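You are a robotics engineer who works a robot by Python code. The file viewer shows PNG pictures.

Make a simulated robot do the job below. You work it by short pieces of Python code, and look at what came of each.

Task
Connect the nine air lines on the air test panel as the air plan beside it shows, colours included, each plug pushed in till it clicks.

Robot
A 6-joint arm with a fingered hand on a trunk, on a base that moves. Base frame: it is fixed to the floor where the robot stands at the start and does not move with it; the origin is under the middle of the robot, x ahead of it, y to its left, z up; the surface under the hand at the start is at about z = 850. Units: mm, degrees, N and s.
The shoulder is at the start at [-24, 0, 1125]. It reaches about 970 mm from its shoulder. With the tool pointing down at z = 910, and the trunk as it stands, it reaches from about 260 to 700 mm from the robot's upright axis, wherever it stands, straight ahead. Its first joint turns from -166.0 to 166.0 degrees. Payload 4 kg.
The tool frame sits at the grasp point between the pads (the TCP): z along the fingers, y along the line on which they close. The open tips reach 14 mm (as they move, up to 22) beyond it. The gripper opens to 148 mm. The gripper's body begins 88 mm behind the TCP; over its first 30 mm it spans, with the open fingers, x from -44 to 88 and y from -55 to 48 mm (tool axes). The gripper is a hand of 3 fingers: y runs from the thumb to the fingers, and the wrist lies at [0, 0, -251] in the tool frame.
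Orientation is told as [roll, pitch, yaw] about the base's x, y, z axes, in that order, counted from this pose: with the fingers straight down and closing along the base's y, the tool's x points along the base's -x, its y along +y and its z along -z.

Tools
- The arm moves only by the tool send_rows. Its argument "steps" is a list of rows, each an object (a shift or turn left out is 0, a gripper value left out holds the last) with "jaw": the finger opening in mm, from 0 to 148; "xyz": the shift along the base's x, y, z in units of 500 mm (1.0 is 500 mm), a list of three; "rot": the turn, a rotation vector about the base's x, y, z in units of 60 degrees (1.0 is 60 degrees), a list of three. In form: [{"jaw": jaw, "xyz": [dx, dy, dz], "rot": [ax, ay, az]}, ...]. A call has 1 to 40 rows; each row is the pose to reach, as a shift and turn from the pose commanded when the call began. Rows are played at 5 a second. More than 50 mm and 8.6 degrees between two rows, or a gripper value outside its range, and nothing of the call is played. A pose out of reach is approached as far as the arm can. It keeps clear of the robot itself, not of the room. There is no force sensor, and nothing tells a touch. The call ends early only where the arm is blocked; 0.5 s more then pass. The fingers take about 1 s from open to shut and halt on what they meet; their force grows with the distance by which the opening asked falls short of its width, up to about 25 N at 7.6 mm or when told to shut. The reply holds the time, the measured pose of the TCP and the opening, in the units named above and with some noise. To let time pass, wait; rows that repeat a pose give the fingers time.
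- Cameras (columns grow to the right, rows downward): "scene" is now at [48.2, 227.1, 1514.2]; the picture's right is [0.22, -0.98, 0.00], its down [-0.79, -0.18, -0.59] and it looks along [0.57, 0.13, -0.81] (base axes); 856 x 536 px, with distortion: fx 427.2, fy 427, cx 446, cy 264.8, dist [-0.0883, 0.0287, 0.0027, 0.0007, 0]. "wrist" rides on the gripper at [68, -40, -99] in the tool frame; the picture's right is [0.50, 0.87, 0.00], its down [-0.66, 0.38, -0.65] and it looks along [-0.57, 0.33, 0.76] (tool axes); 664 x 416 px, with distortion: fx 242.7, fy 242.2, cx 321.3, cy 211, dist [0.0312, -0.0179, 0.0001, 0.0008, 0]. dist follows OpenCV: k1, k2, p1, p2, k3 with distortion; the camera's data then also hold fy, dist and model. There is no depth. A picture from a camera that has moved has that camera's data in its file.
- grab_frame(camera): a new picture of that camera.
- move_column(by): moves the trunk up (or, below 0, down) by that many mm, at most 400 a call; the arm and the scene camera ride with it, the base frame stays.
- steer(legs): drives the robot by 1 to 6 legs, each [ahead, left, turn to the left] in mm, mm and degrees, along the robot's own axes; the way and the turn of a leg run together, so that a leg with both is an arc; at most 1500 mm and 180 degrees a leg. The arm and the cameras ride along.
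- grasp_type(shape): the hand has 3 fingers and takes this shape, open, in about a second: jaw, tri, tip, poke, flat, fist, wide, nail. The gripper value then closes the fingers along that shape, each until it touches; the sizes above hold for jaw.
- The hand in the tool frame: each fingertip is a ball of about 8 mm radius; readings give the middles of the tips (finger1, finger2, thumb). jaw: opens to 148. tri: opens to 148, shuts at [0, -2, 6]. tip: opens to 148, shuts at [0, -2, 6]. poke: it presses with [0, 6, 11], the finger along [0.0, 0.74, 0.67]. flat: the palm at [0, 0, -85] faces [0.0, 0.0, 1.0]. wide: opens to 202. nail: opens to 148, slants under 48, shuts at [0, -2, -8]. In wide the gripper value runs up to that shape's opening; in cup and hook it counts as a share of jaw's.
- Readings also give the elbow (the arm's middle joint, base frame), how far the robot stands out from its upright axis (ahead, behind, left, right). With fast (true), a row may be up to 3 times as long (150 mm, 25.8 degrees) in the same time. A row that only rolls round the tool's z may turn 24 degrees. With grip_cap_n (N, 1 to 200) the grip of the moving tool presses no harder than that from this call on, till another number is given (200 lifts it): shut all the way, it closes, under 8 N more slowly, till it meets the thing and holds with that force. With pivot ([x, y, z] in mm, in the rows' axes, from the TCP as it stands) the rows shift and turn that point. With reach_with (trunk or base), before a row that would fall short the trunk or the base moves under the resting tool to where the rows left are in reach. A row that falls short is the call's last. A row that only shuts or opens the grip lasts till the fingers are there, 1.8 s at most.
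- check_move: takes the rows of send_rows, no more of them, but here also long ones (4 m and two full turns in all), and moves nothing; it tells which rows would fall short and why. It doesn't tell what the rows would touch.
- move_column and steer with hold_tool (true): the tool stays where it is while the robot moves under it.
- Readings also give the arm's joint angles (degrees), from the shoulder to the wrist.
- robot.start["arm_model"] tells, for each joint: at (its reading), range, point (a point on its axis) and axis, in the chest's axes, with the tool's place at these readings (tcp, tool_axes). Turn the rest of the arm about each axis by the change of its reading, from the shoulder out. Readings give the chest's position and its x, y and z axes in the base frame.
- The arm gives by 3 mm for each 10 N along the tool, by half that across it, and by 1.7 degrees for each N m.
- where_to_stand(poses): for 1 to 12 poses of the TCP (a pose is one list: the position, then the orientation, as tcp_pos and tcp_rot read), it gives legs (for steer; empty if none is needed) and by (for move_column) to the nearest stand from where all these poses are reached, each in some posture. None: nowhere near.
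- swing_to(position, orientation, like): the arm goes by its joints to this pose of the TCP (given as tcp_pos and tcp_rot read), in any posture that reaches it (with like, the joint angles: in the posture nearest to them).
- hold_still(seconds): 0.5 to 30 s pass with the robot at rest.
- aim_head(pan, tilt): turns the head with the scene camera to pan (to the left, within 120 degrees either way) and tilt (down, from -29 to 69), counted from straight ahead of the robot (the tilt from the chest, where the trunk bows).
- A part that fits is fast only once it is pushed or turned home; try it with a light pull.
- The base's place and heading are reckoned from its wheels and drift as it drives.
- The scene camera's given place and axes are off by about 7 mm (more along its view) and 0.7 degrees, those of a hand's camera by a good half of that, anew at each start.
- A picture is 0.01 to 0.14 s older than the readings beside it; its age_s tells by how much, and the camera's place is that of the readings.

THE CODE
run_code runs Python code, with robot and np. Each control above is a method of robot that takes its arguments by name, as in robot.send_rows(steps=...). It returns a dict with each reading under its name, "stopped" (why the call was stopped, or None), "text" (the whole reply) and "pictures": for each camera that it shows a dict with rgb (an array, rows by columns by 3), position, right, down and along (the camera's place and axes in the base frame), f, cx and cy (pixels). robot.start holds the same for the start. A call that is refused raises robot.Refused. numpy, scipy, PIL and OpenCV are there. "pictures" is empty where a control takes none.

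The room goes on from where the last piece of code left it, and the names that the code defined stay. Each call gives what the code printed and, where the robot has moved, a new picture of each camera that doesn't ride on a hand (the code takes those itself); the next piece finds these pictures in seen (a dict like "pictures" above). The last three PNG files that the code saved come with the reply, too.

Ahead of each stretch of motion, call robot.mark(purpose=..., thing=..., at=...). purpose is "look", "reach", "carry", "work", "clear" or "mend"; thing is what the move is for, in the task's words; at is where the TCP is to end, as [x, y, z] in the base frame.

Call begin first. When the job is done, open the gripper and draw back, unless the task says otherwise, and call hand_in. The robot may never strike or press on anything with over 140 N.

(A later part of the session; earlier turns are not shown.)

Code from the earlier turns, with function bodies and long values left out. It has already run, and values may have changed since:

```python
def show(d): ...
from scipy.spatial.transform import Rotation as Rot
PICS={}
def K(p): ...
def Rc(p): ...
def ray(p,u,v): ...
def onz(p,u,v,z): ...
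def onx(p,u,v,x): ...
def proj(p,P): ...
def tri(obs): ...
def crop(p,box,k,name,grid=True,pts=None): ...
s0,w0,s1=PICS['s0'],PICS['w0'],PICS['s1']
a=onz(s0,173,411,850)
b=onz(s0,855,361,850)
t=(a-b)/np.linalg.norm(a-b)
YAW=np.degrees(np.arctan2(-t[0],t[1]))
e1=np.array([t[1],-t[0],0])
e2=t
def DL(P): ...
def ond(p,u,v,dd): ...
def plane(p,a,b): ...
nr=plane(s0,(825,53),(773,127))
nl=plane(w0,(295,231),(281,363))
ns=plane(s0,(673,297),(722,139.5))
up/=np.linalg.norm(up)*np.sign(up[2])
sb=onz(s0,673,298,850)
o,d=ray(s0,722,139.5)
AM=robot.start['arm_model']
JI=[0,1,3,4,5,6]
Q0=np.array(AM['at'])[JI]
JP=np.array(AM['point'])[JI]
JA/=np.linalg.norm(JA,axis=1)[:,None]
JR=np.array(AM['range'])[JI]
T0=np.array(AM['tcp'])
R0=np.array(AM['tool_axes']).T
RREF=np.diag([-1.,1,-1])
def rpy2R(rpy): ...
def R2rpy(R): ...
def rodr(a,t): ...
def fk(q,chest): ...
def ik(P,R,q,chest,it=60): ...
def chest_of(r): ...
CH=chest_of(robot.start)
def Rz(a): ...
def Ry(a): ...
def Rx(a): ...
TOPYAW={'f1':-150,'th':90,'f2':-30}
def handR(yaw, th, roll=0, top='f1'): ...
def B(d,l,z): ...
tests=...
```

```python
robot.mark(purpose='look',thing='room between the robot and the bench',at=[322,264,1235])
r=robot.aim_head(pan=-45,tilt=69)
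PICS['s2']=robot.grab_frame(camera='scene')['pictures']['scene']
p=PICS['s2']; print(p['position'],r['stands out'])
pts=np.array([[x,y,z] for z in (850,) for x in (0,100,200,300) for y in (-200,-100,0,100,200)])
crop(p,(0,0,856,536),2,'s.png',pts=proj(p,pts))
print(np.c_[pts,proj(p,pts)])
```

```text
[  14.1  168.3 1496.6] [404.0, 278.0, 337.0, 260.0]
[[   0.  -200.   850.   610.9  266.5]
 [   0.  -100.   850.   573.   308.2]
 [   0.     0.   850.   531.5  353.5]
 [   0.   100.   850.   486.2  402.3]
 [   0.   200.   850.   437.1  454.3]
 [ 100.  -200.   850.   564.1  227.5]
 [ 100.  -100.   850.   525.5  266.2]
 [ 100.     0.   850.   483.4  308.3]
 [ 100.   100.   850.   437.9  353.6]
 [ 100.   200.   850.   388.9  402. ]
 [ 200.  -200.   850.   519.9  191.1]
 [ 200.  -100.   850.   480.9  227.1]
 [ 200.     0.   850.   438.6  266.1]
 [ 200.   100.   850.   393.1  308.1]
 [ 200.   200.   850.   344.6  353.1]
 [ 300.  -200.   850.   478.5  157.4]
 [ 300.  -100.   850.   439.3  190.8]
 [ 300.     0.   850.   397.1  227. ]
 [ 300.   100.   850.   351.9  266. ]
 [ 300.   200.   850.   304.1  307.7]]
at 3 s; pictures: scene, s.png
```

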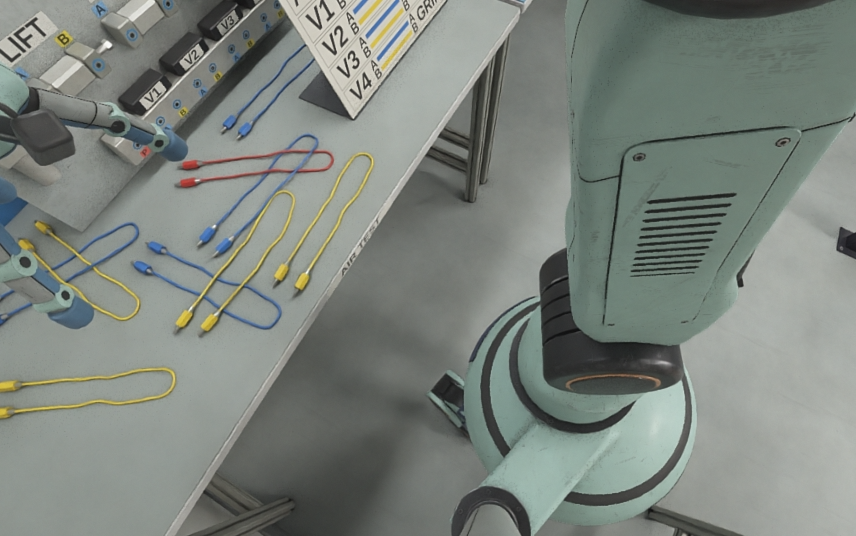

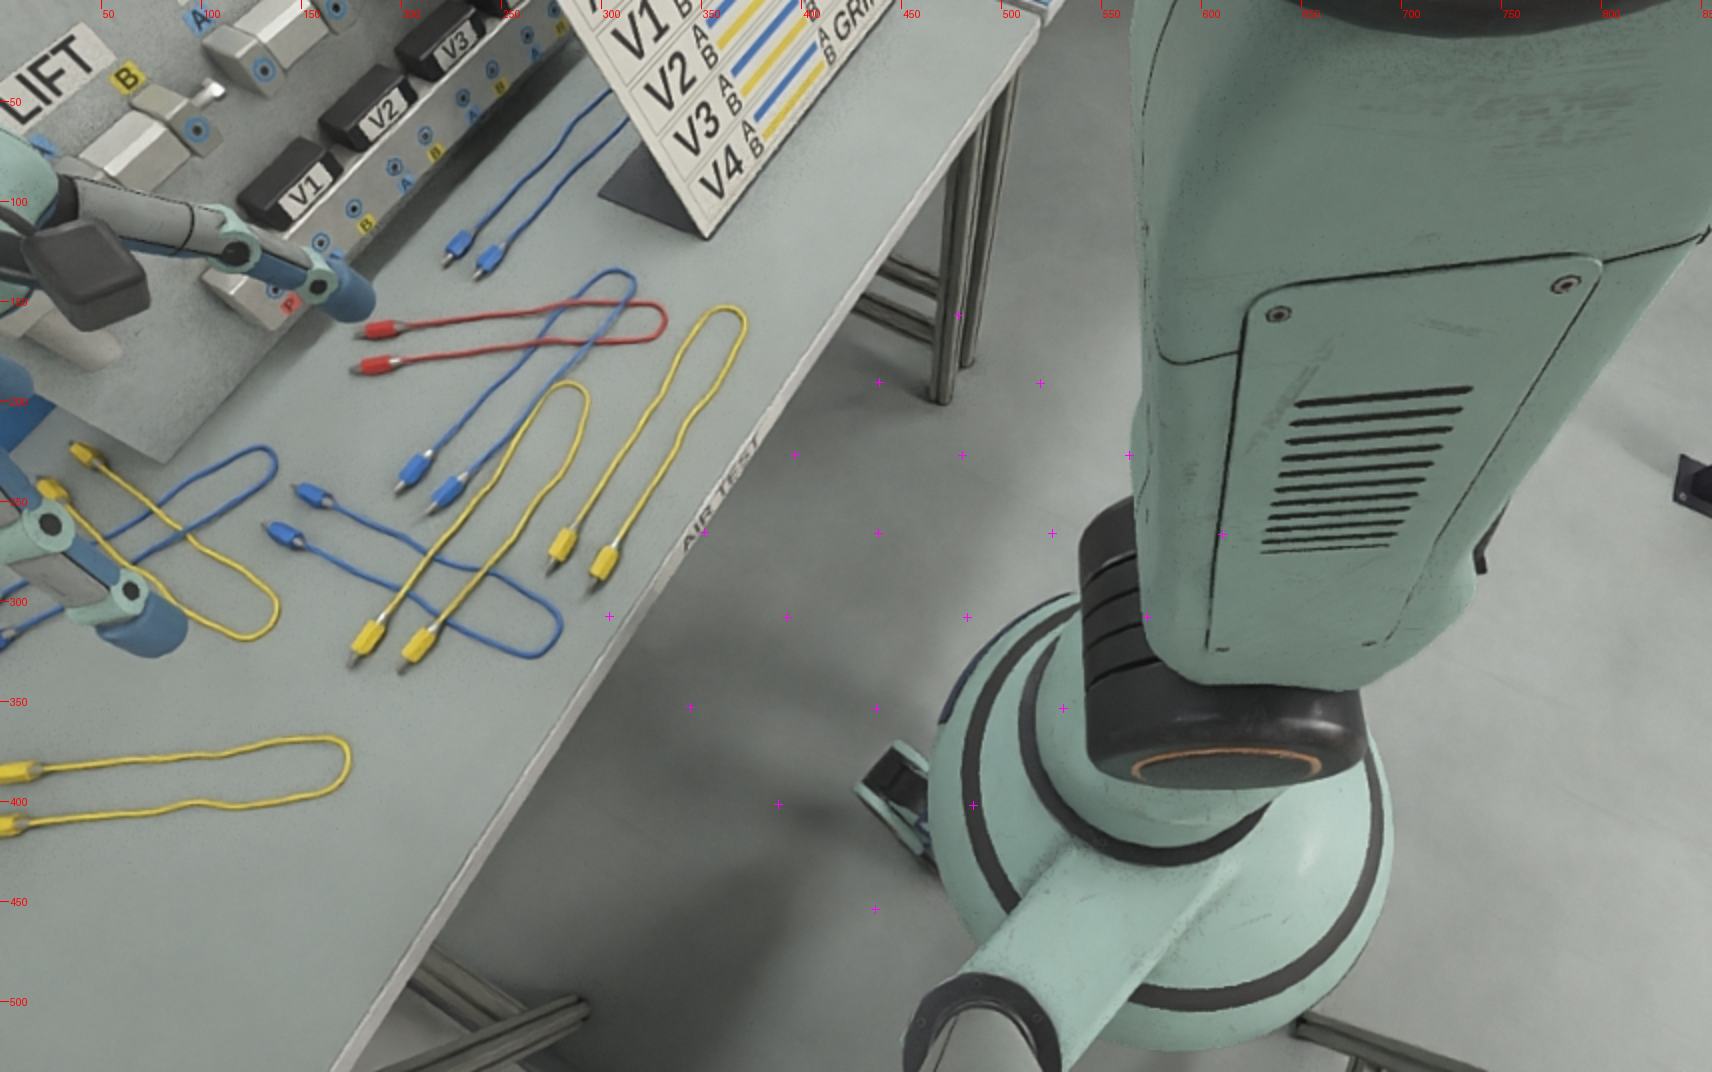

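```python
p=PICS['s2']
for z in (750,850,900):
    print(z,[DL(onz(p,u,v,z)) for u,v in [(464,400),(470,360),(500,312),(535,296)]])
print('edge',DL(onz(p,170,530,850)),DL(onz(p,350,250,850)),DL(onz(p,516,10,850)))
print('sign',DL(onz(p,353.5,119,850)),DL(onz(p,299,97,850)),'panel',DL(onz(p,81,231,850)))
for n,a,b in [('LB',(549,118.3),(98.5,64.5)),('TA',(586.3,117.6),(132,34.5)),('2A',(589.3,173.7),(197.3,83.3)),('3B',(654.2,171.8),(246,34.5))]:
    X,e=tri([(s0,*a),(p,*b)]); print(n,DL(X),np.round(e,1))
PD=750.; PPLATE=800.
def boxd(P,lo,hi):
    q=np.maximum(np.array(lo)-P,P-np.array(hi)); return np.linalg.norm(np.maximum(q,0),axis=-1)+np.minimum(q.max(axis=-1),0)
SG=dict(d0=487.,l0=-244.,tilt=21.,h=300.)
def envd(Pw):
    P=np.c_[Pw@e1,Pw@e2,Pw[:,2]]
    out={}
    out['table']=boxd(P,[337,-700,820],[930,625,850])
    out['panel']=boxd(P,[PPLATE,-535,850],[PPLATE+15,186,1182])
    out['manif']=boxd(P,[PD,-410,900],[PPLATE,40,995])
    out['cyl']=boxd(P,[PD,-520,1040],[PPLATE,62,1092])
    out['reg']=boxd(P,[PD,110,990],[PPLATE,160,1130])
    t=np.radians(SG['tilt']); rel=P-[SG['d0'],0,850]
    Q=np.c_[rel[:,0]*np.cos(t)-rel[:,2]*np.sin(t),P[:,1],rel[:,0]*np.sin(t)+rel[:,2]*np.cos(t)]
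    out['sign']=np.minimum(boxd(Q,[0,-700,0],[8,SG['l0'],SG['h']]),boxd(P,[SG['d0'],-700,850],[620,SG['l0'],856]))
    out['strut']=boxd(P,[540,-480,850],[620,-330,1000])
    return out
FDIR=np.array([[.866,.5,0],[-.866,.5,0],[0,-1,0]])
def spheres(q,chest,r=22):
    p,R,pts,_=fk(q,chest); S=[];nm=[]
    for z,rad in ((-112,49),(-145,36),(-175,31),(-210,42),(-251,56)): S.append(np.r_[p+R@[0,0,z],rad]);nm.append('hand%d'%z)
    S.append(np.r_[p+R@[74,-43,-106],25]);nm.append('cam')
    for f in FDIR:
        for rr,z,rad in ((r+4,-18,11),(r+22,-42,12),(42,-70,12)): S.append(np.r_[p+R@(f*rr+[0,0,z]),rad]);nm.append('fing%d'%z)
    for t in np.linspace(0.15,1,7): S.append(np.r_[pts[4]*(1-t)+pts[3]*t,50+15*t]);nm.append('fore')
    for t in np.linspace(0,1,7): S.append(np.r_[pts[2]*(1-t)+pts[1]*t,80]);nm.append('upper')
    return np.array(S),nm
def clear(q,chest,r=22,skip=()):
    S,nm=spheres(q,chest,r); o=envd(S[:,:3]); res=[]
    for k,v in o.items():
        v=v-S[:,3]
        for i in range(len(v)):
            if any(nm[i].startswith(x) for x in skip): v[i]=999
        i=v.argmin(); res.append((round(float(v[i])),k,nm[i]))
    return sorted(res)
PORT={'AIR':(134,1067),'LA':(46,1067),'LB':(-29,1067),'TA':(-98,1067),'TB':(-174,1067),'GA':(-244,1067),'GB':(-320,1067),'SA':(-390,1067),'SB':(-466,1067),'P':(11,929),'1A':(-45,929),'1B':(-87,929),'2A':(-140,929),'2B':(-182,929),'3A':(-237,929),'3B':(-280,929),'4A':(-335,929),'4B':(-378,929)}
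def bestik(P,R,ch):
    sols=[]
    for s_ in ([-20,40,80,0,50,60],[0,40,80,-90,30,120],[0,40,80,60,30,-30],[0,40,80,0,-30,60]):
        q,e=ik(P,R,s_,ch); sols.append((round(e),abs(q[3]),q))
    sols.sort(key=lambda x:x[:2]); return sols[0][2],sols[0][0]
for d0,l0 in ((165,0),):
    ch=(CH[0]+B(d0,l0,0),CH[1]); print('base',d0,l0)
    for n,(P,y,ro) in tests.items():
        if n in PORT: continue
        q,e=bestik(P,handR(y,38,0),ch); print(n,q,e,clear(q,ch,skip=('fing',))[:2])
    for n,(l,z) in PORT.items():
      for ro in (0,20,40,55):
        if ro>20 and n not in('3A','3B','4A','4B'): continue
        q,e=bestik(B(PD-22,l,z+8),handR(YAW,38,ro),ch); print(n,ro,q,e,clear(q,ch,skip=('fing',))[:2])
```

```text
750 [array([ 58.2, 100.5, 750. ]), array([ 80. ,  36.3, 750. ]), array([ 71.5, -65.6, 750. ]), array([  28. , -123.2,  750. ])]
850 [array([ 58.7, 108.1, 850. ]), array([ 77.6,  52.4, 850. ]), array([ 70.3, -35.8, 850. ]), array([ 32.6, -85.6, 850. ])]
900 [array([ 59. , 111.9, 900. ]), array([ 76.4,  60.5, 900. ]), array([ 69.6, -20.9, 900. ]), array([ 34.9, -66.9, 900. ])]
edge [330.4 455.5 850. ] [334.4 -13.2 850. ] [ 334.3 -675.1  850. ]
sign [ 479.9 -245.3  850. ] [ 608.2 -242.   850. ] panel [785.6 184.6 850. ]
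LB [836.7 -57.3 998. ] [0.5 0.5]
TA [ 832.5 -133.8 1000.4] [0.5 0.5]
2A [ 832.9 -181.3  844.3] [1.5 1.5]
3B [ 832.4 -340.9  843.9] [1.4 1.4]
base 165 0
Y1 [-59.1  48.2  93.3  68.4 -10.1  -6.7] 0 [(54, 'table', 'hand-112'), (244, 'reg', 'fore')]
B1 [-34.8  62.6  55.3  42.4  40.1 -23.7] 0 [(-19, 'panel', 'hand-251'), (-10, 'reg', 'fore')]
B1a [-37.   57.7  66.4  47.6  34.3 -28.8] 0 [(16, 'reg', 'hand-251'), (18, 'panel', 'hand-251')]
Y2 [-40.8  54.5  74.4 -65.5  21.5 141.5] 0 [(25, 'panel', 'hand-112'), (54, 'table', 'hand-112')]
B2 [-42.4  33.7 127.9  37.9 -29.4  40.5] 0 [(54, 'table', 'hand-112'), (138, 'reg', 'hand-112')]
Y3 [ -23.1   30.   136.6   86.    35.  -109.2] 0 [(54, 'table', 'hand-112'), (223, 'cyl', 'hand-251')]
Y4 [   2.6   27.6  147.    69.3   37.1 -124.8] 9 [(54, 'table', 'hand-112'), (171, 'sign', 'hand-251')]
R [ -5.2  34.4 119.8 -74.6 -28.6  89.1] 0 [(54, 'table', 'hand-112'), (78, 'manif', 'hand-112')]
B4 [ 12.1  49.8  81.2  36.8  68.  -82.5] 0 [(-46, 'sign', 'fore'), (34, 'cyl', 'hand-251')]
AIR 0 [-34.7  13.3 110.4 -48.8  19.1 118.7] 0 [(48, 'reg', 'hand-112'), (81, 'panel', 'cam')]
AIR 20 [-42.6  17.9 106.4 -66.5  38.7 127.8] 0 [(46, 'reg', 'hand-112'), (92, 'panel', 'hand-112')]
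LA 0 [-23.   10.5 113.6 -29.3  12.5  91.7] 0 [(52, 'reg', 'cam'), (67, 'cyl', 'hand-112')]
LA 20 [-32.   13.5 112.2 -69.7  30.1 124.3] 0 [(33, 'reg', 'cam'), (64, 'cyl', 'hand-112')]
LB 0 [-12.6  10.  113.7   6.8  11.1  48.9] 0 [(67, 'cyl', 'hand-112'), (75, 'reg', 'cam')]
LB 20 [-21.9  11.4 114.5 -70.4  22.3 118.5] 0 [(41, 'reg', 'cam'), (58, 'cyl', 'cam')]
TA 0 [ -3.2  11.3 111.5  32.9  14.8  16.9] 0 [(67, 'cyl', 'hand-112'), (79, 'panel', 'cam')]
TA 20 [-12.3  11.1 114.4 -66.5  15.2 108.5] 0 [(56, 'cyl', 'cam'), (79, 'panel', 'cam')]
TB 0 [  6.3  14.4 106.7  44.2  21.2  -0.2] 0 [(48, 'sign', 'hand-112'), (67, 'cyl', 'hand-112')]
TB 20 [ -2.1  12.6 111.8 -45.7   8.7  81.2] 0 [(56, 'cyl', 'cam'), (70, 'sign', 'hand-112')]
GA 0 [ 14.1  18.7 100.   46.9  27.7  -7.5] 0 [(18, 'sign', 'hand-112'), (67, 'cyl', 'hand-112')]
GA 20 [  6.6  15.5 107.2   3.    7.5  27.2] 0 [(23, 'sign', 'hand-112'), (56, 'cyl', 'cam')]
GB 0 [ 21.3  24.7  90.3  46.5  34.9 -10.8] 0 [(19, 'sign', 'hand-112'), (67, 'cyl', 'hand-112')]
GB 20 [14.9 20.2 99.8 32.7 12.5 -7.2] 0 [(16, 'sign', 'hand-112'), (56, 'cyl', 'cam')]
SA 0 [ 26.9  31.5  78.6  44.6  42.  -11.1] 0 [(18, 'sign', 'hand-112'), (67, 'cyl', 'hand-112')]
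SA 20 [ 21.4  25.7  90.7  38.9  18.8 -16.9] 0 [(16, 'sign', 'hand-112'), (56, 'cyl', 'cam')]
SB 0 [32.  41.2 61.4 41.6 50.8 -8.9] 0 [(18, 'sign', 'hand-112'), (67, 'cyl', 'hand-112')]
SB 20 [ 27.4  33.2  77.8  38.6  26.5 -19.2] 0 [(16, 'sign', 'hand-112'), (56, 'cyl', 'cam')]
P 0 [-17.4  25.4 118.8  12.4  -9.8  46.7] 0 [(34, 'cyl', 'cam'), (34, 'reg', 'cam')]
P 20 [-26.3  27.9 117.7  67.6 -26.2 -12.5] 0 [(29, 'reg', 'cam'), (44, 'cyl', 'hand-112')]
1A 0 [-10.   25.5 118.2 -19.8  -9.5  73.3] 0 [(29, 'cyl', 'cam'), (47, 'manif', 'hand-112')]
1A 20 [-18.9  27.1 118.8  56.8 -22.6  -7.3] 0 [(34, 'cyl', 'cam'), (36, 'manif', 'cam')]
1B 0 [ -4.5  26.  116.8 -42.7 -10.5  92.1] 0 [(29, 'cyl', 'cam'), (47, 'manif', 'hand-112')]
1B 20 [-13.3  26.9 118.7  47.8 -20.   -2.6] 0 [(32, 'manif', 'cam'), (34, 'cyl', 'cam')]
2A 0 [  2.1  27.3 113.9 -65.6 -12.9 110.2] 0 [(29, 'cyl', 'cam'), (47, 'manif', 'hand-112')]
2A 20 [ -6.3  27.3 117.4  34.8 -16.7   5. ] 0 [(32, 'manif', 'cam'), (34, 'cyl', 'cam')]
2B 0 [  7.   28.9 110.8 -79.4 -15.3 120.4] 0 [(10, 'sign', 'hand-251'), (29, 'cyl', 'cam')]
2B 20 [ -1.   28.1 115.5  22.5 -14.2  13.3] 0 [(32, 'manif', 'cam'), (34, 'cyl', 'cam')]
3A 0 [ 12.9  31.4 105.5  86.7  19.1 -49.6] 0 [(-34, 'sign', 'hand-251'), (29, 'cyl', 'cam')]
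3A 20 [  5.5  29.8 111.8   1.9 -11.4  29. ] 0 [(21, 'sign', 'hand-251'), (32, 'manif', 'cam')]
3A 40 [ -1.5  32.5 115.4  38.6 -31.8 -12.8] 0 [(29, 'manif', 'cam'), (49, 'cyl', 'hand-112')]
3A 55 [ -5.8  37.3 116.   44.  -48.8 -22.2] 0 [(29, 'manif', 'cam'), (56, 'cyl', 'hand-112')]
3B 0 [ 17.   33.9 100.5  78.1  22.3 -43.6] 0 [(-36, 'sign', 'hand-210'), (19, 'strut', 'hand-112')]
3B 20 [ 10.3  31.6 108.  -19.2  -9.9  46.8] 0 [(-20, 'sign', 'hand-251'), (32, 'manif', 'cam')]
3B 40 [  3.6  33.6 112.7  32.  -28.9 -10.2] 0 [(29, 'manif', 'cam'), (31, 'sign', 'hand-210')]
3B 55 [ -0.5  37.9 114.   38.4 -46.1 -20.9] 0 [(29, 'manif', 'cam'), (56, 'cyl', 'hand-112')]
4A 0 [ 21.8  37.7  92.9  69.   26.8 -37.2] 0 [(-36, 'sign', 'hand-210'), (-3, 'strut', 'hand-112')]
4A 20 [ 15.8  34.5 102.1 -51.7  -9.5  75.5] 0 [(-39, 'sign', 'hand-251'), (2, 'strut', 'hand-112')]
4A 40 [  9.7  35.6 108.1  23.2 -25.   -6. ] 0 [(-20, 'sign', 'hand-251'), (16, 'strut', 'hand-112')]
4A 55 [  5.8  39.3 110.2  31.7 -42.4 -19.2] 0 [(12, 'sign', 'hand-210'), (29, 'manif', 'cam')]
4B 0 [ 25.2  41.2  85.8  63.   30.6 -32.7] 0 [(-36, 'sign', 'hand-210'), (-3, 'strut', 'hand-112')]
4B 20 [ 19.7  37.2  96.5 -75.9 -10.7  97.3] 0 [(-39, 'sign', 'hand-251'), (-5, 'strut', 'hand-112')]
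4B 40 [ 14.1  37.6 103.7  15.8 -21.8  -1.7] 0 [(-51, 'sign', 'hand-251'), (-9, 'strut', 'hand-112')]
4B 55 [ 10.5  40.8 106.4  26.6 -39.2 -17.7] 0 [(-28, 'sign', 'hand-251'), (-3, 'strut', 'hand-112')]
at 3 s; pictures: none, as the robot has not moved
```

```python
robot.mark(purpose='reach',thing='air lines on the bench (drive into reach)',at=[445,322,1235])
r=robot.aim_head(pan=0,tilt=54)
PICS['s3']=robot.grab_frame(camera='scene')['pictures']['scene']
r=robot.steer(legs=[[122,58,0]]); print(r['text'])
LAST=r
PICS['s4']=robot.grab_frame(camera='scene')['pictures']['scene']
PICS['w1']=robot.grab_frame(camera='wrist')['pictures']['wrist']
crop(PICS['s3'],(0,0,856,536),2,'a.png')
crop(PICS['w1'],(0,0,664,416),2,'w.png')
```

```text
t: 5.9
tcp_pos: [444.4, 321.3, 1234.1]
tcp_rot: [0.0, -0.1, -0.2]
opening: 148.1
shape: jaw
fingertips: [[71.2, 41.1, 6.6], [-71.7, 41.1, 6.3], [-0.2, -81.7, 5.7]]
joint angles: [-41.8, 1.8, 0.0, 89.4, -5.1, 83.1, -47.8]
elbow: [183.9, 91.0, 1488.0]
trunk travel left (down, up): [-275.0, 42.0]
robot x, y, heading: [122.8, 59.1, -0.1]
stands out: [405.0, 277.0, 335.0, 260.0]
chest position: [67.6, 58.7, 1129.2]
chest axes: [[0.9911, -0.0026, -0.1328], [0.0026, 1.0, -0.0003], [0.1328, 0.0, 0.9911]]
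head pan, tilt: [0.0, 54.1]
at 6 s; pictures: scene, a.png, w.png
```

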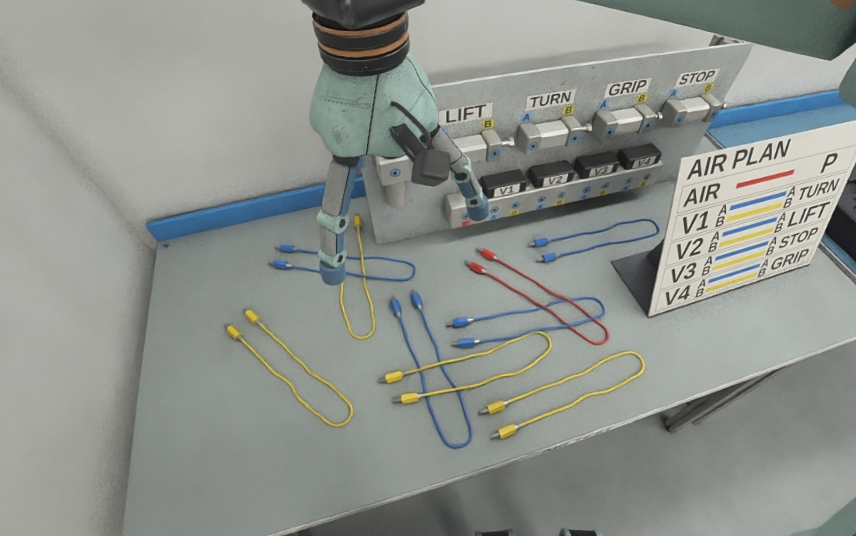

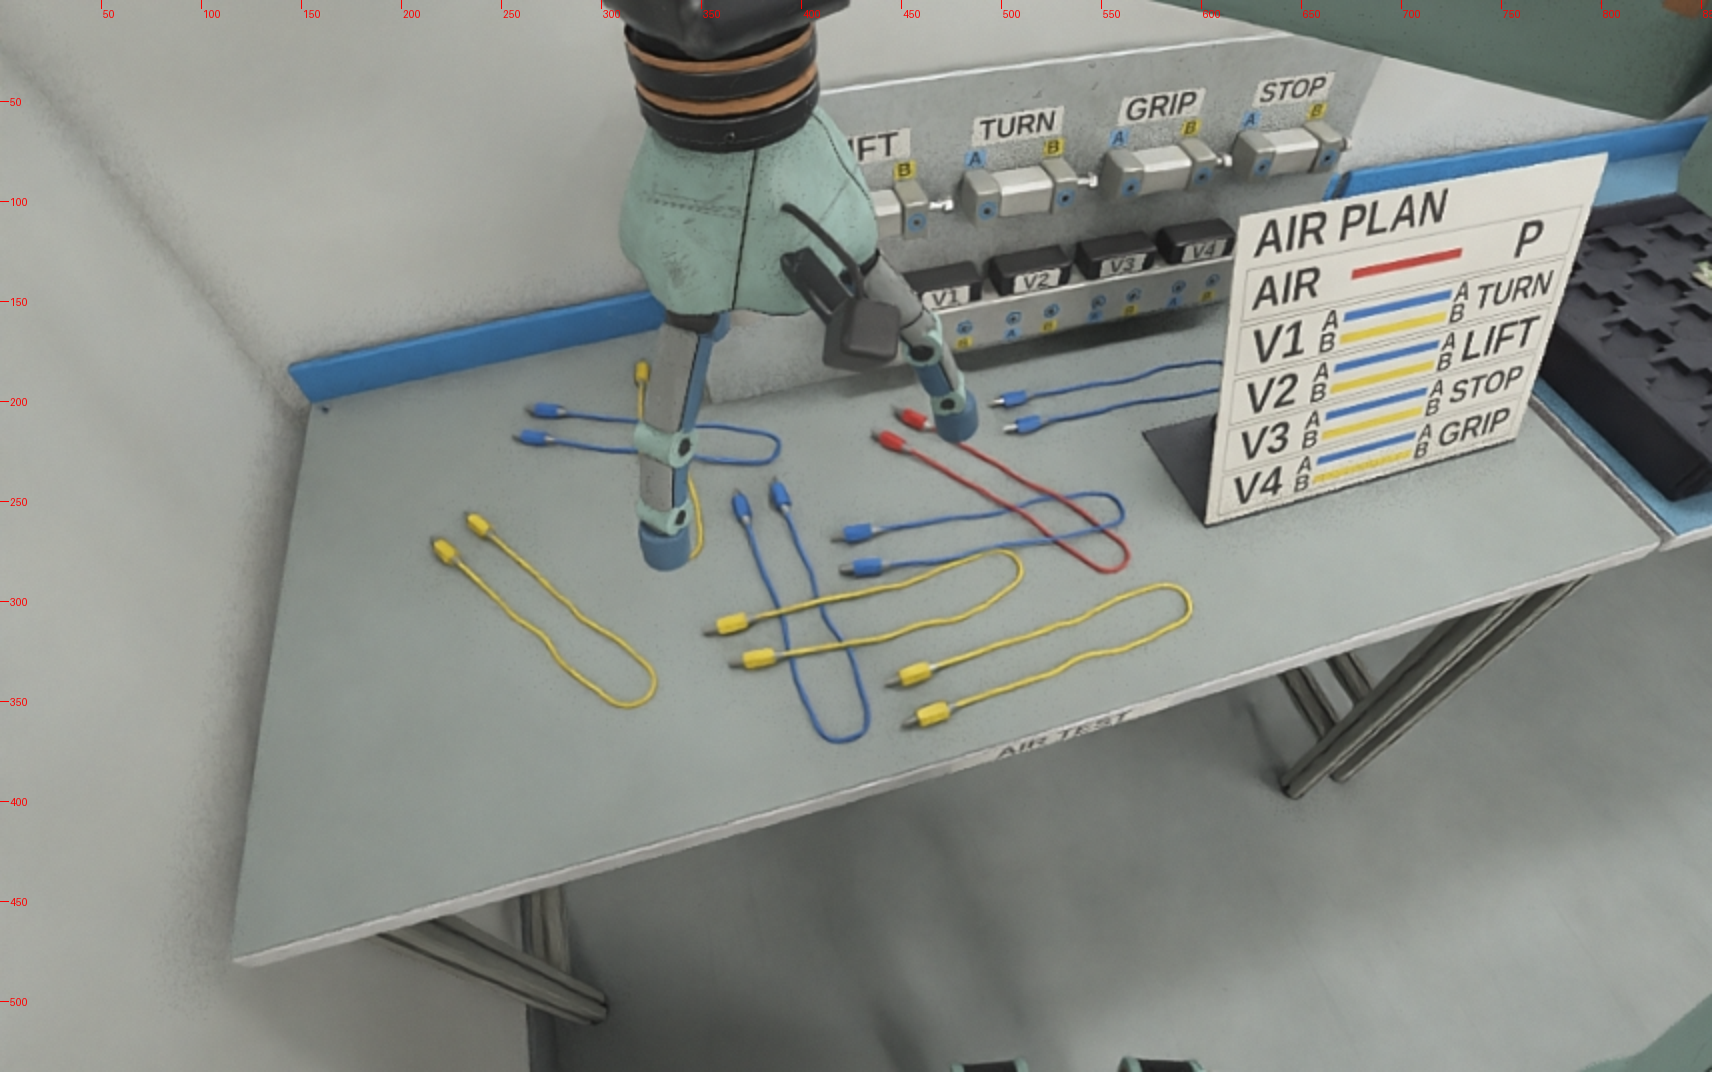

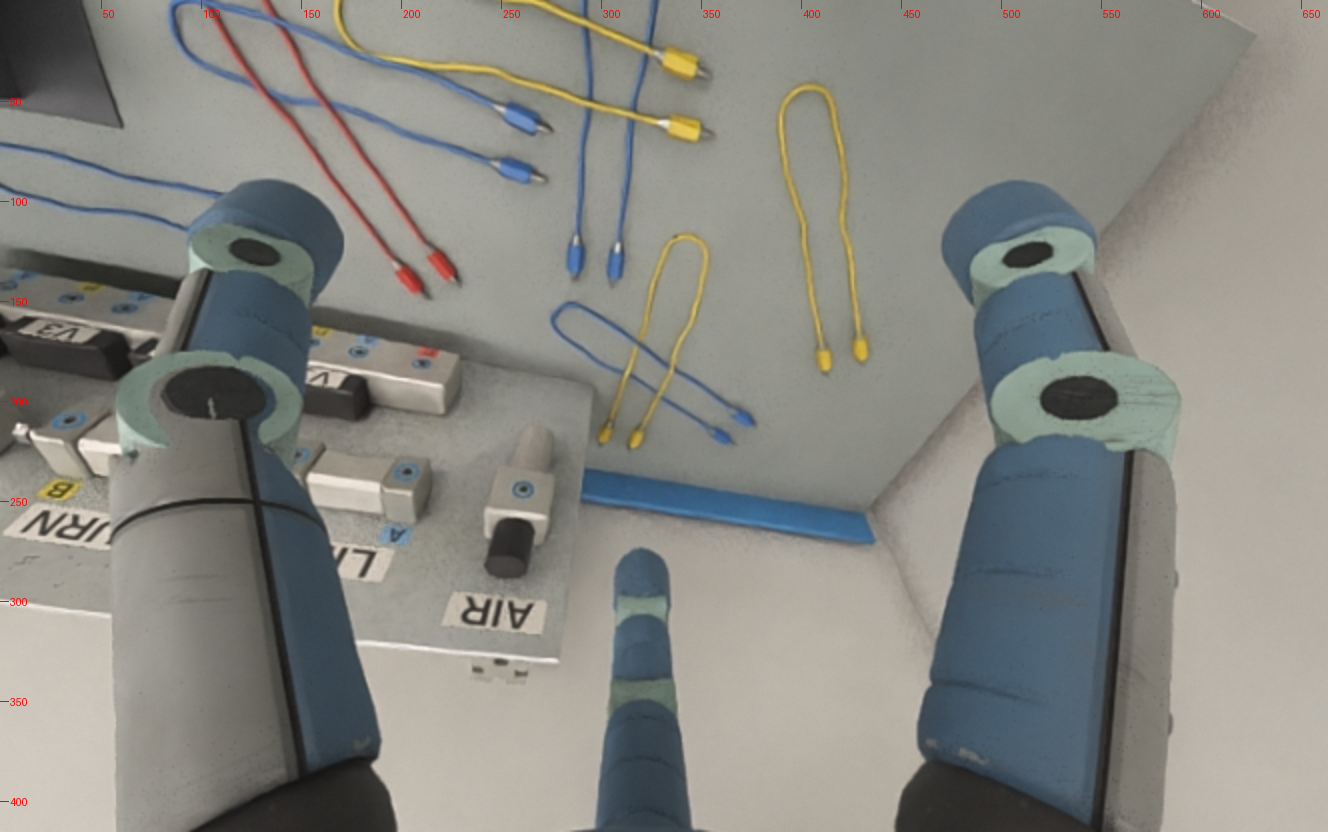

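```python
from scipy.interpolate import PchipInterpolator, CubicSpline
from scipy.spatial.transform import RotationSpline, Slerp
from scipy.optimize import least_squares
ST={}
def upd(r,sync=False):
    global LAST
    LAST=r; ST['P']=np.array(r['tcp_pos'],float); ST['R']=rpy2R(r['tcp_rot']); ST['q']=np.array(r['joint angles'])[JI]; ST['ch']=chest_of(r)
    ST['tips']=np.array(r['fingertips']); ST['open']=r['opening']
    if sync: ST['cP']=ST['P'].copy(); ST['cR']=ST['R'].copy()
upd(LAST,True); ST['jaw']=148.
def ang(Ra,Rb): return np.degrees(np.linalg.norm(Rot.from_matrix(Ra@Rb.T).as_rotvec()))
def sample(dense,speed=.8,acc=.3):
    c=np.r_[0,np.cumsum([max(np.linalg.norm(b[0]-a[0])/50,ang(a[1],b[1])/8.6,1e-6) for a,b in zip(dense[:-1],dense[1:])])]
    L=c[-1]; n=1
    while True:
        v=np.minimum(np.minimum(np.arange(1,n+1),np.arange(n,0,-1))*acc,speed)
        if v.sum()>=L: break
        n+=1
    s_=np.cumsum(v)*L/v.sum()
    P=np.array([d[0] for d in dense]); sl=Slerp(c,Rot.from_matrix([d[1] for d in dense])); J=np.array([d[2] for d in dense])
    s_=np.clip(s_,0,L)
    return [(np.array([np.interp(x,c,P[:,i]) for i in range(3)]),sl(x).as_matrix(),float(np.interp(x,c,J))) for x in s_]
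def path(wps,speed=.8,acc=.3,start=None):
    W=[start or (ST['cP'],ST['cR'],ST['jaw'])]
    for w_ in wps: W.append((np.array(w_[0],float),w_[1] if len(w_)>1 and w_[1] is not None else W[-1][1],w_[2] if len(w_)>2 and w_[2] is not None else W[-1][2]))
    t=np.r_[0,np.cumsum([max(np.linalg.norm(b[0]-a[0])/50,ang(a[1],b[1])/8.6,.02)**.7 for a,b in zip(W[:-1],W[1:])])]
    fp=PchipInterpolator(t,np.array([DL(x[0]) for x in W])); sl=Slerp(t,Rot.from_matrix([x[1] for x in W]))
    ts=np.linspace(0,t[-1],40*len(W)); 
    return sample([(B(*fp(x)),sl(min(x,t[-1])).as_matrix(),np.interp(x,t,[w_[2] for w_ in W])) for x in ts],speed,acc)
def sim(rows,q=None,verbose=False,skip=('fing',)):
    q=ST['q'].copy() if q is None else np.array(q,float); worst=(999,);out=[];mdq=0;me=0
    for i,(P,R,j) in enumerate(rows):
        q2,e=ik(P,R,q,ST['ch']); dq=np.abs(q2-q).max(); q=q2; c=clear(q,ST['ch'],r=(j+16)/2,skip=skip)[0]
        mdq=max(mdq,dq);me=max(me,e)
        if c[0]<worst[0]: worst=c+(i,)
        if verbose: print(i,DL(P),q,round(e,1),round(dq),c)
    print('rows',len(rows),'end q',q,'max dq',round(mdq),'max err',round(me,1),'clear',worst)
    return q,mdq,me,worst
def mk(rows):
    return [{'jaw':float(np.clip(j,0,148)),'xyz':[float(x) for x in (P-ST['cP'])/500],'rot':[float(x) for x in np.degrees(Rot.from_matrix(R@ST['cR'].T).as_rotvec())/60]} for P,R,j in rows]
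def run(rows,quiet=False,**kw):
    for i in range(0,len(rows),40):
        part=rows[i:i+40]
        r=robot.send_rows(steps=mk(part),**kw); upd(r)
        ST['cP'],ST['cR'],ST['jaw']=part[-1][0].copy(),part[-1][1].copy(),part[-1][2]
        if r['stopped']:
            print('STOPPED',r['text']); upd(r,True); return r
    if not quiet: print('t',r['t'],'tcp',DL(ST['P']),'err',DL(ST['P']-ST['cP']),'rot err',round(ang(ST['R'],ST['cR']),2),'open',r['opening'],'q',ST['q'])
    return r
def snap(name,cam='wrist'):
    p=robot.grab_frame(camera=cam)['pictures'][cam]; p=dict(p); p['P']=ST['P'].copy();p['R']=ST['R'].copy();p['tips']=ST['tips'].copy();p['cP']=ST['cP'].copy();p['cR']=ST['cR'].copy(); PICS[name]=p; return p
PICS['w1'].update(P=ST['P'].copy(),R=ST['R'].copy(),tips=ST['tips'].copy())
s4=PICS['s4']
crop(s4,(440,225,680,360),6,'a.png')
print(DL(onz(s4,474,268,857)),DL(onz(s4,485,254,857)))
Rg=handR(YAW+38,38)
rows=path([(B(560,60,1120),handR(YAW+75,22),90),(B(640,-5,940),Rg,45)])
_=sim(rows,verbose=True)
print(robot.check_move(steps=mk(rows))['text'])
```

```text
[675.6  19.7 857. ] [700.9 -11.6 857. ]
0 [ 518.4  173.9 1232.3] [-40.4   1.3  90.4  -4.1  82.2 -46.9] 0.0 1 (267, 'reg', 'hand-112')
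1 [ 519.5  162.9 1227.7] [-37.6   0.5  91.9  -2.   81.  -45.3] 0.0 3 (262, 'reg', 'hand-112')
2 [ 521.8  148.6 1219.7] [-33.8  -0.2  93.9   1.   79.  -43.3] 0.0 4 (254, 'reg', 'hand-112')
3 [ 525.2  134.7 1209.7] [-30.   -0.6  96.    3.9  76.8 -41.5] 0.0 4 (245, 'reg', 'hand-112')
4 [ 529.5  121.3 1197.9] [-26.3  -0.7  98.    7.   74.4 -39.9] 0.0 4 (234, 'reg', 'hand-112')
5 [ 534.6  108.3 1184.7] [-22.7  -0.4 100.1  10.1  71.8 -38.5] 0.0 4 (224, 'reg', 'hand-112')
6 [ 540.3   95.8 1170.2] [-19.2   0.1 102.1  13.2  69.1 -37.2] 0.0 3 (214, 'reg', 'hand-112')
7 [ 546.4   83.7 1154.6] [-15.9   0.9 104.   16.5  66.3 -36. ] 0.0 3 (205, 'reg', 'hand-112')
8 [ 552.8   72.  1138.2] [-12.8   2.  105.9  19.9  63.5 -35. ] 0.0 3 (197, 'reg', 'hand-112')
9 [ 559.5   60.8 1121.3] [-10.    3.3 107.7  23.5  60.6 -34. ] 0.0 4 (191, 'reg', 'hand-112')
10 [ 568.1   48.7 1099.9] [ -7.2   4.4 110.9  28.3  55.1 -35.2] 0.0 5 (179, 'cyl', 'hand-112')
11 [ 579.2   37.  1074.3] [ -4.8   6.3 113.9  34.3  49.2 -37.7] 0.0 6 (163, 'cyl', 'hand-112')
12 [ 592.1   25.8 1045.1] [ -2.8   9.3 116.4  42.   43.2 -41.9] 0.0 8 (148, 'cyl', 'hand-112')
13 [ 606.7   15.2 1013. ] [ -1.3  13.3 118.3  52.1  37.8 -48.3] 0.0 10 (135, 'cyl', 'hand-112')
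14 [622.2   5.2 978.8] [ -0.2  18.1 119.5  65.2  33.4 -57.4] 0.0 13 (121, 'sign', 'hand-251')
15 [634.1  -1.7 953. ] [  0.3  22.1 119.7  76.5  31.4 -65.6] 0.0 11 (110, 'sign', 'hand-251')
16 [640.  -5. 940.] [  0.5  24.2 119.7  82.4  30.8 -69.9] 0.0 6 (106, 'sign', 'hand-251')
rows 17 end q [  0.5  24.2 119.7  82.4  30.8 -69.9] max dq 13 max err 0.0 clear (106, 'sign', 'hand-251', 16)
every row is in reach
fingertips at the last pose, as now bent (base frame): [[653.0, 235.0, 987.0], [655.0, 115.0, 911.0], [539.0, 197.0, 912.0]]
at 6 s; pictures: scene, a.png
```

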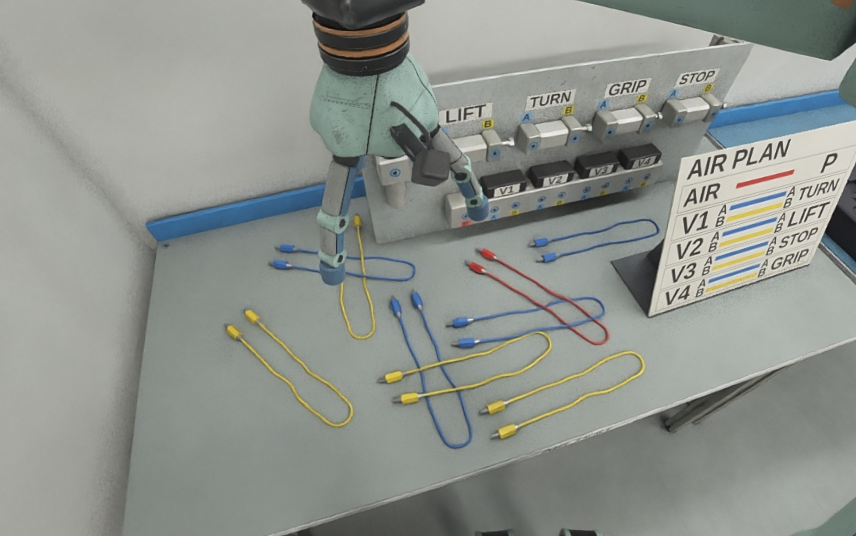

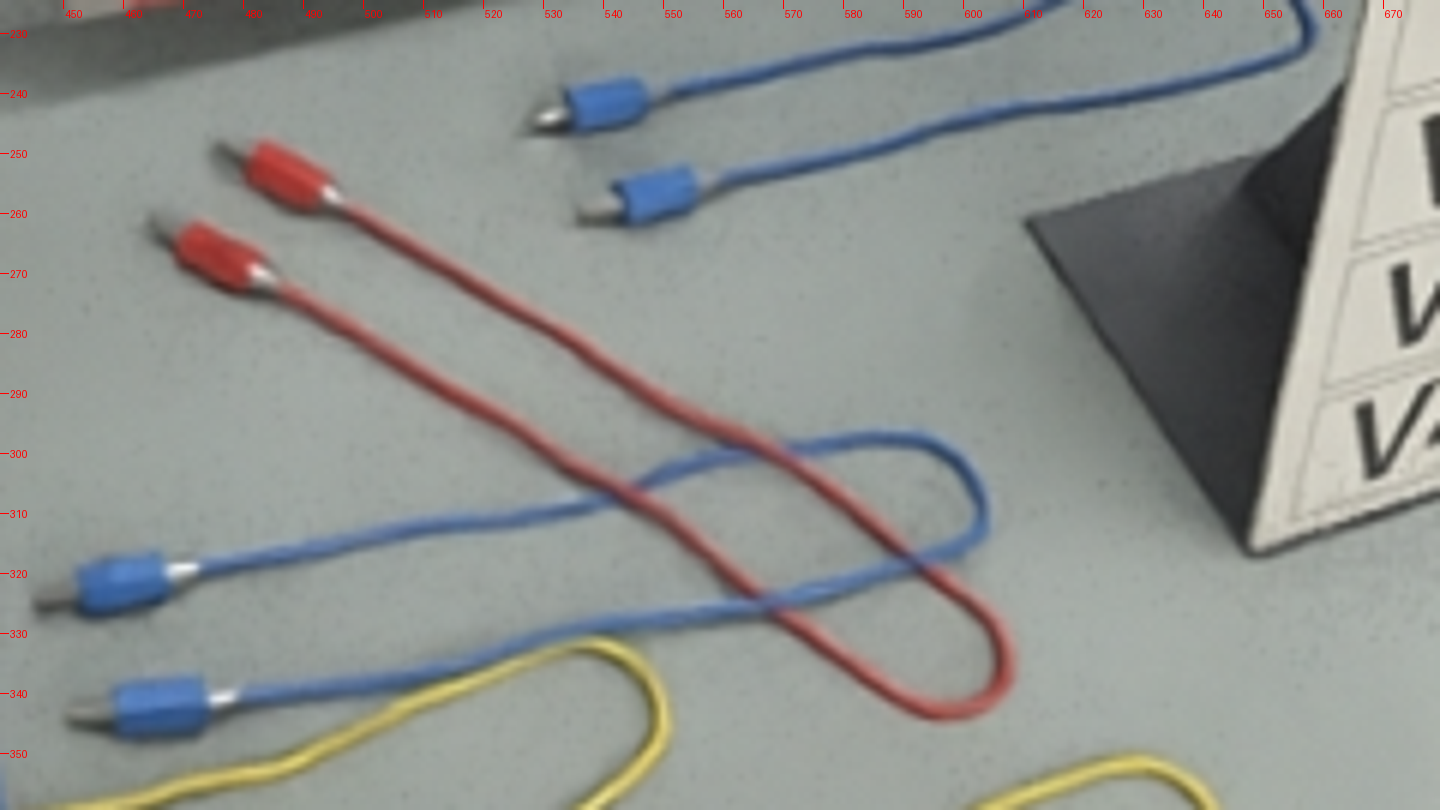

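```python
robot.mark(purpose='reach',thing='red air line plug',at=[float(x) for x in B(672,17,866)])
rows=path([(B(555,70,1130),handR(YAW+85,28),50)]); sim(rows); run(rows); snap('w2'); print(ST['tips'])
rows=path([(B(600,15,1020),handR(YAW+58,36),42)]); sim(rows); run(rows); snap('w3'); print(ST['tips'])
crop(PICS['w2'],(0,0,664,416),2,'a.png');crop(PICS['w3'],(0,0,664,416),2,'b.png')
```

```text
rows 10 end q [ -7.7   5.1 105.8  29.5  66.9 -47.4] max dq 4 max err 0.0 clear (192, 'reg', 'hand-112', 8)
t 8.4 tcp [ 554.1   70.1 1131. ] err [-0.9  0.1  1. ] rot err 0.14 open 51.0 q [ -7.6   5.  105.8  29.5  67.  -47.5]
[[ 25.5  14.7   5.3]
 [-25.7  15.1   4.3]
 [  0.1 -33.6   4.9]]
rows 6 end q [  1.7  14.8 116.3  53.1  45.9 -56.4] max dq 6 max err 0.0 clear (122, 'sign', 'hand-251', 5)
t 10.1 tcp [ 600.    15.8 1021.7] err [-0.   0.8  1.7] rot err 0.23 open 44.1 q [  1.5  14.5 116.2  52.7  46.1 -55.7]
[[ 24.7  14.    4.4]
 [-25.4  14.3   4.6]
 [ -0.5 -28.9   4.5]]
at 10 s; pictures: scene, a.png, b.png
```

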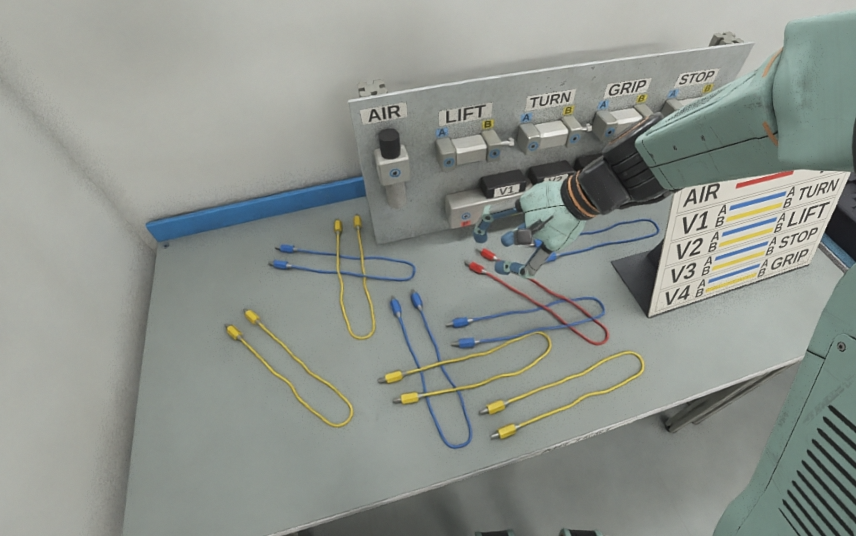

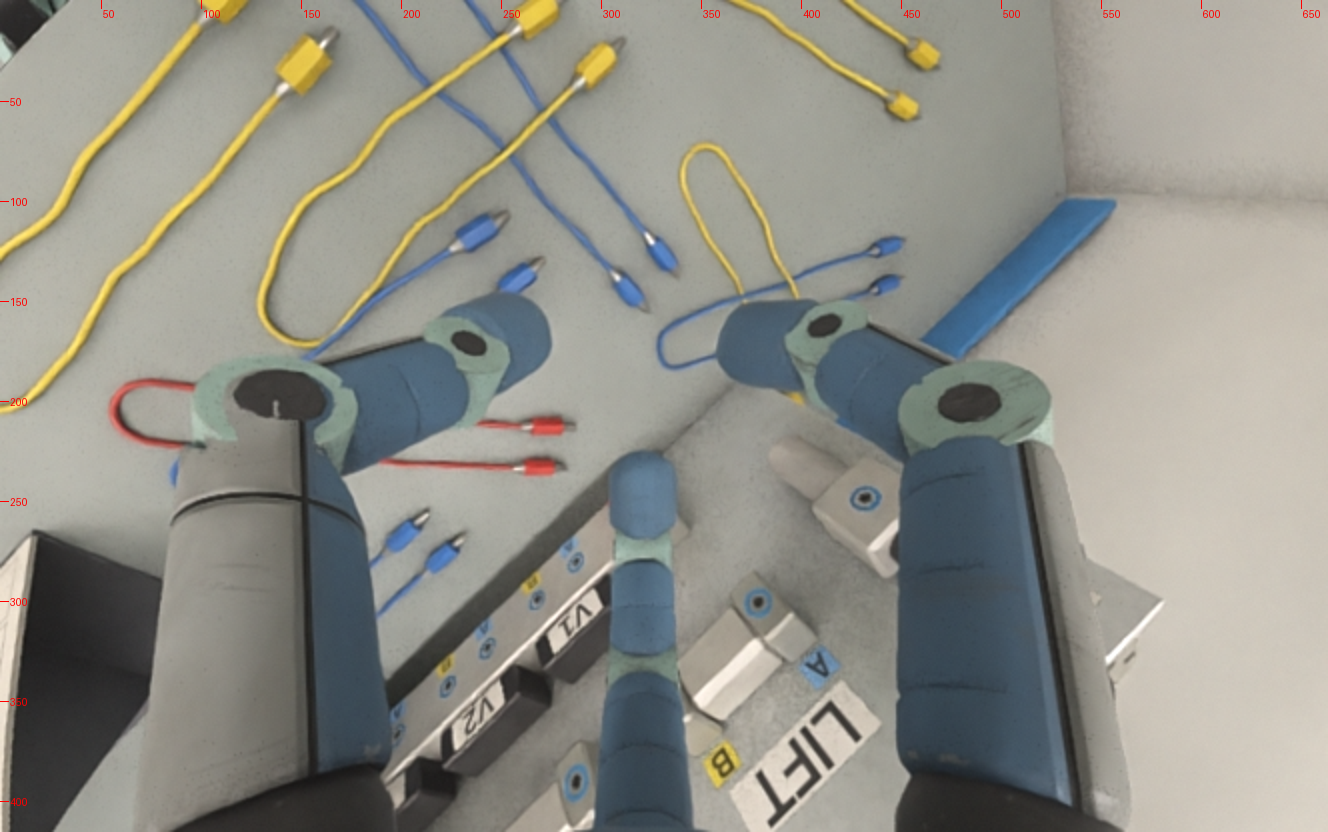

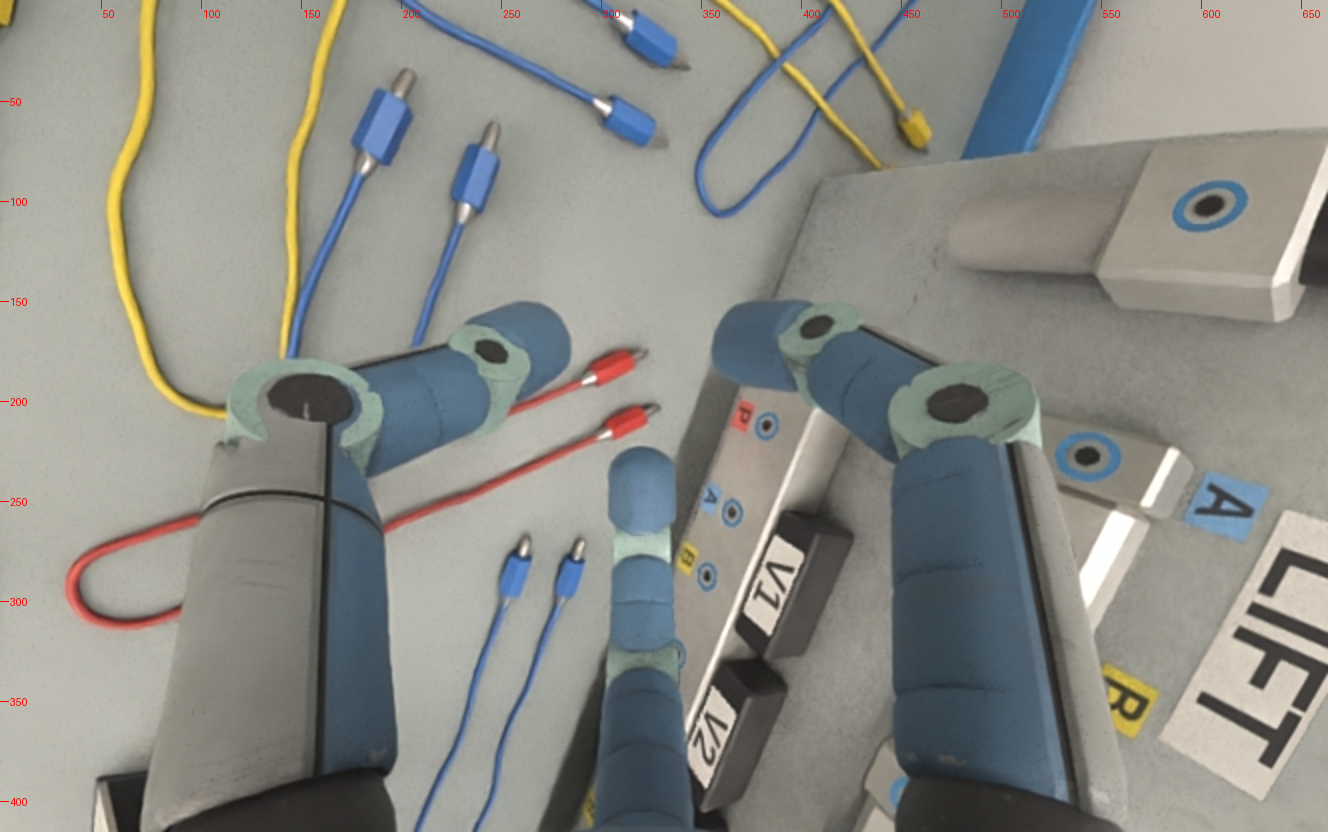

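```python
w1,w2,w3=PICS['w1'],PICS['w2'],PICS['w3']
def camtool(p):
    return p['R'].T@(p['position']-p['P']), Rc(p)@p['R']
for k in ('w1','w2','w3'):
    t_,r_=camtool(PICS[k]); print(t_,np.round(r_*100,1).ravel())
def toolray(p,u,v):
    o,d=ray(p,u,v); return p['R'].T@(o-p['P']),p['R'].T@d
for p,uvs in ((w1,[(127.5,125.5),(107,196)]),(w2,[(234,171),(139.5,196.5)]),(w3,[(245,175),(155,197.5)])):
    for uv in uvs:
        o,d=toolray(p,*uv); print('thumb hub',[o+d*(x-o[0])/d[0] for x in (9,11)])
for p,uvs in ((w1,[(320.5,274),(320.5,304),(320.5,347),(320.5,415)]),(w3,[(320.5,223),(320.5,273),(320.5,331)])):
    for uv in uvs: print('f2 ray',toolray(p,*uv)[1]*100)
crop(w3,(150,10,360,130),7,'a.png')
crop(w3,(330,70,664,340),4,'b.png')
s5=snap('s5','scene'); crop(s5,(440,140,680,300),6,'c.png')
```

```text
[  67.8  -40.3 -101. ] [ 50.1  86.5   0.  -65.7  38.  -65.1 -56.4  32.6  75.9]
[ 68.  -38.9 -99.3] [ 50.1  86.5   0.  -65.6  38.  -65.2 -56.4  32.7  75.8]
[  67.5  -40.2 -100.2] [ 50.   86.6   0.2 -65.4  37.9 -65.4 -56.7  32.6  75.6]
thumb hub [array([  9. , -79.8, -21.7]), array([ 11. , -78.4, -24.4])]
thumb hub [array([  9. , -68. , -52.2]), array([ 11. , -67.1, -53.9])]
thumb hub [array([  9. , -43.2, -19.1]), array([ 11. , -43. , -21.8])]
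thumb hub [array([  9. , -61.1, -46.9]), array([ 11. , -60.4, -48.7])]
thumb hub [array([  9. , -40.3, -20.6]), array([ 11. , -40.3, -23.4])]
thumb hub [array([  9. , -59.2, -47.1]), array([ 11. , -58.5, -48.9])]
f2 ray [-71.2  40.9  57.1]
f2 ray [-76.3  43.8  47.6]
f2 ray [-81.4  46.7  34.6]
f2 ray [-85.5  49.2  16.7]
f2 ray [-60.   34.2  72.3]
f2 ray [-71.3  40.7  57.1]
f2 ray [-79.9  45.8  39. ]
at 10 s; pictures: a.png, b.png, c.png
```

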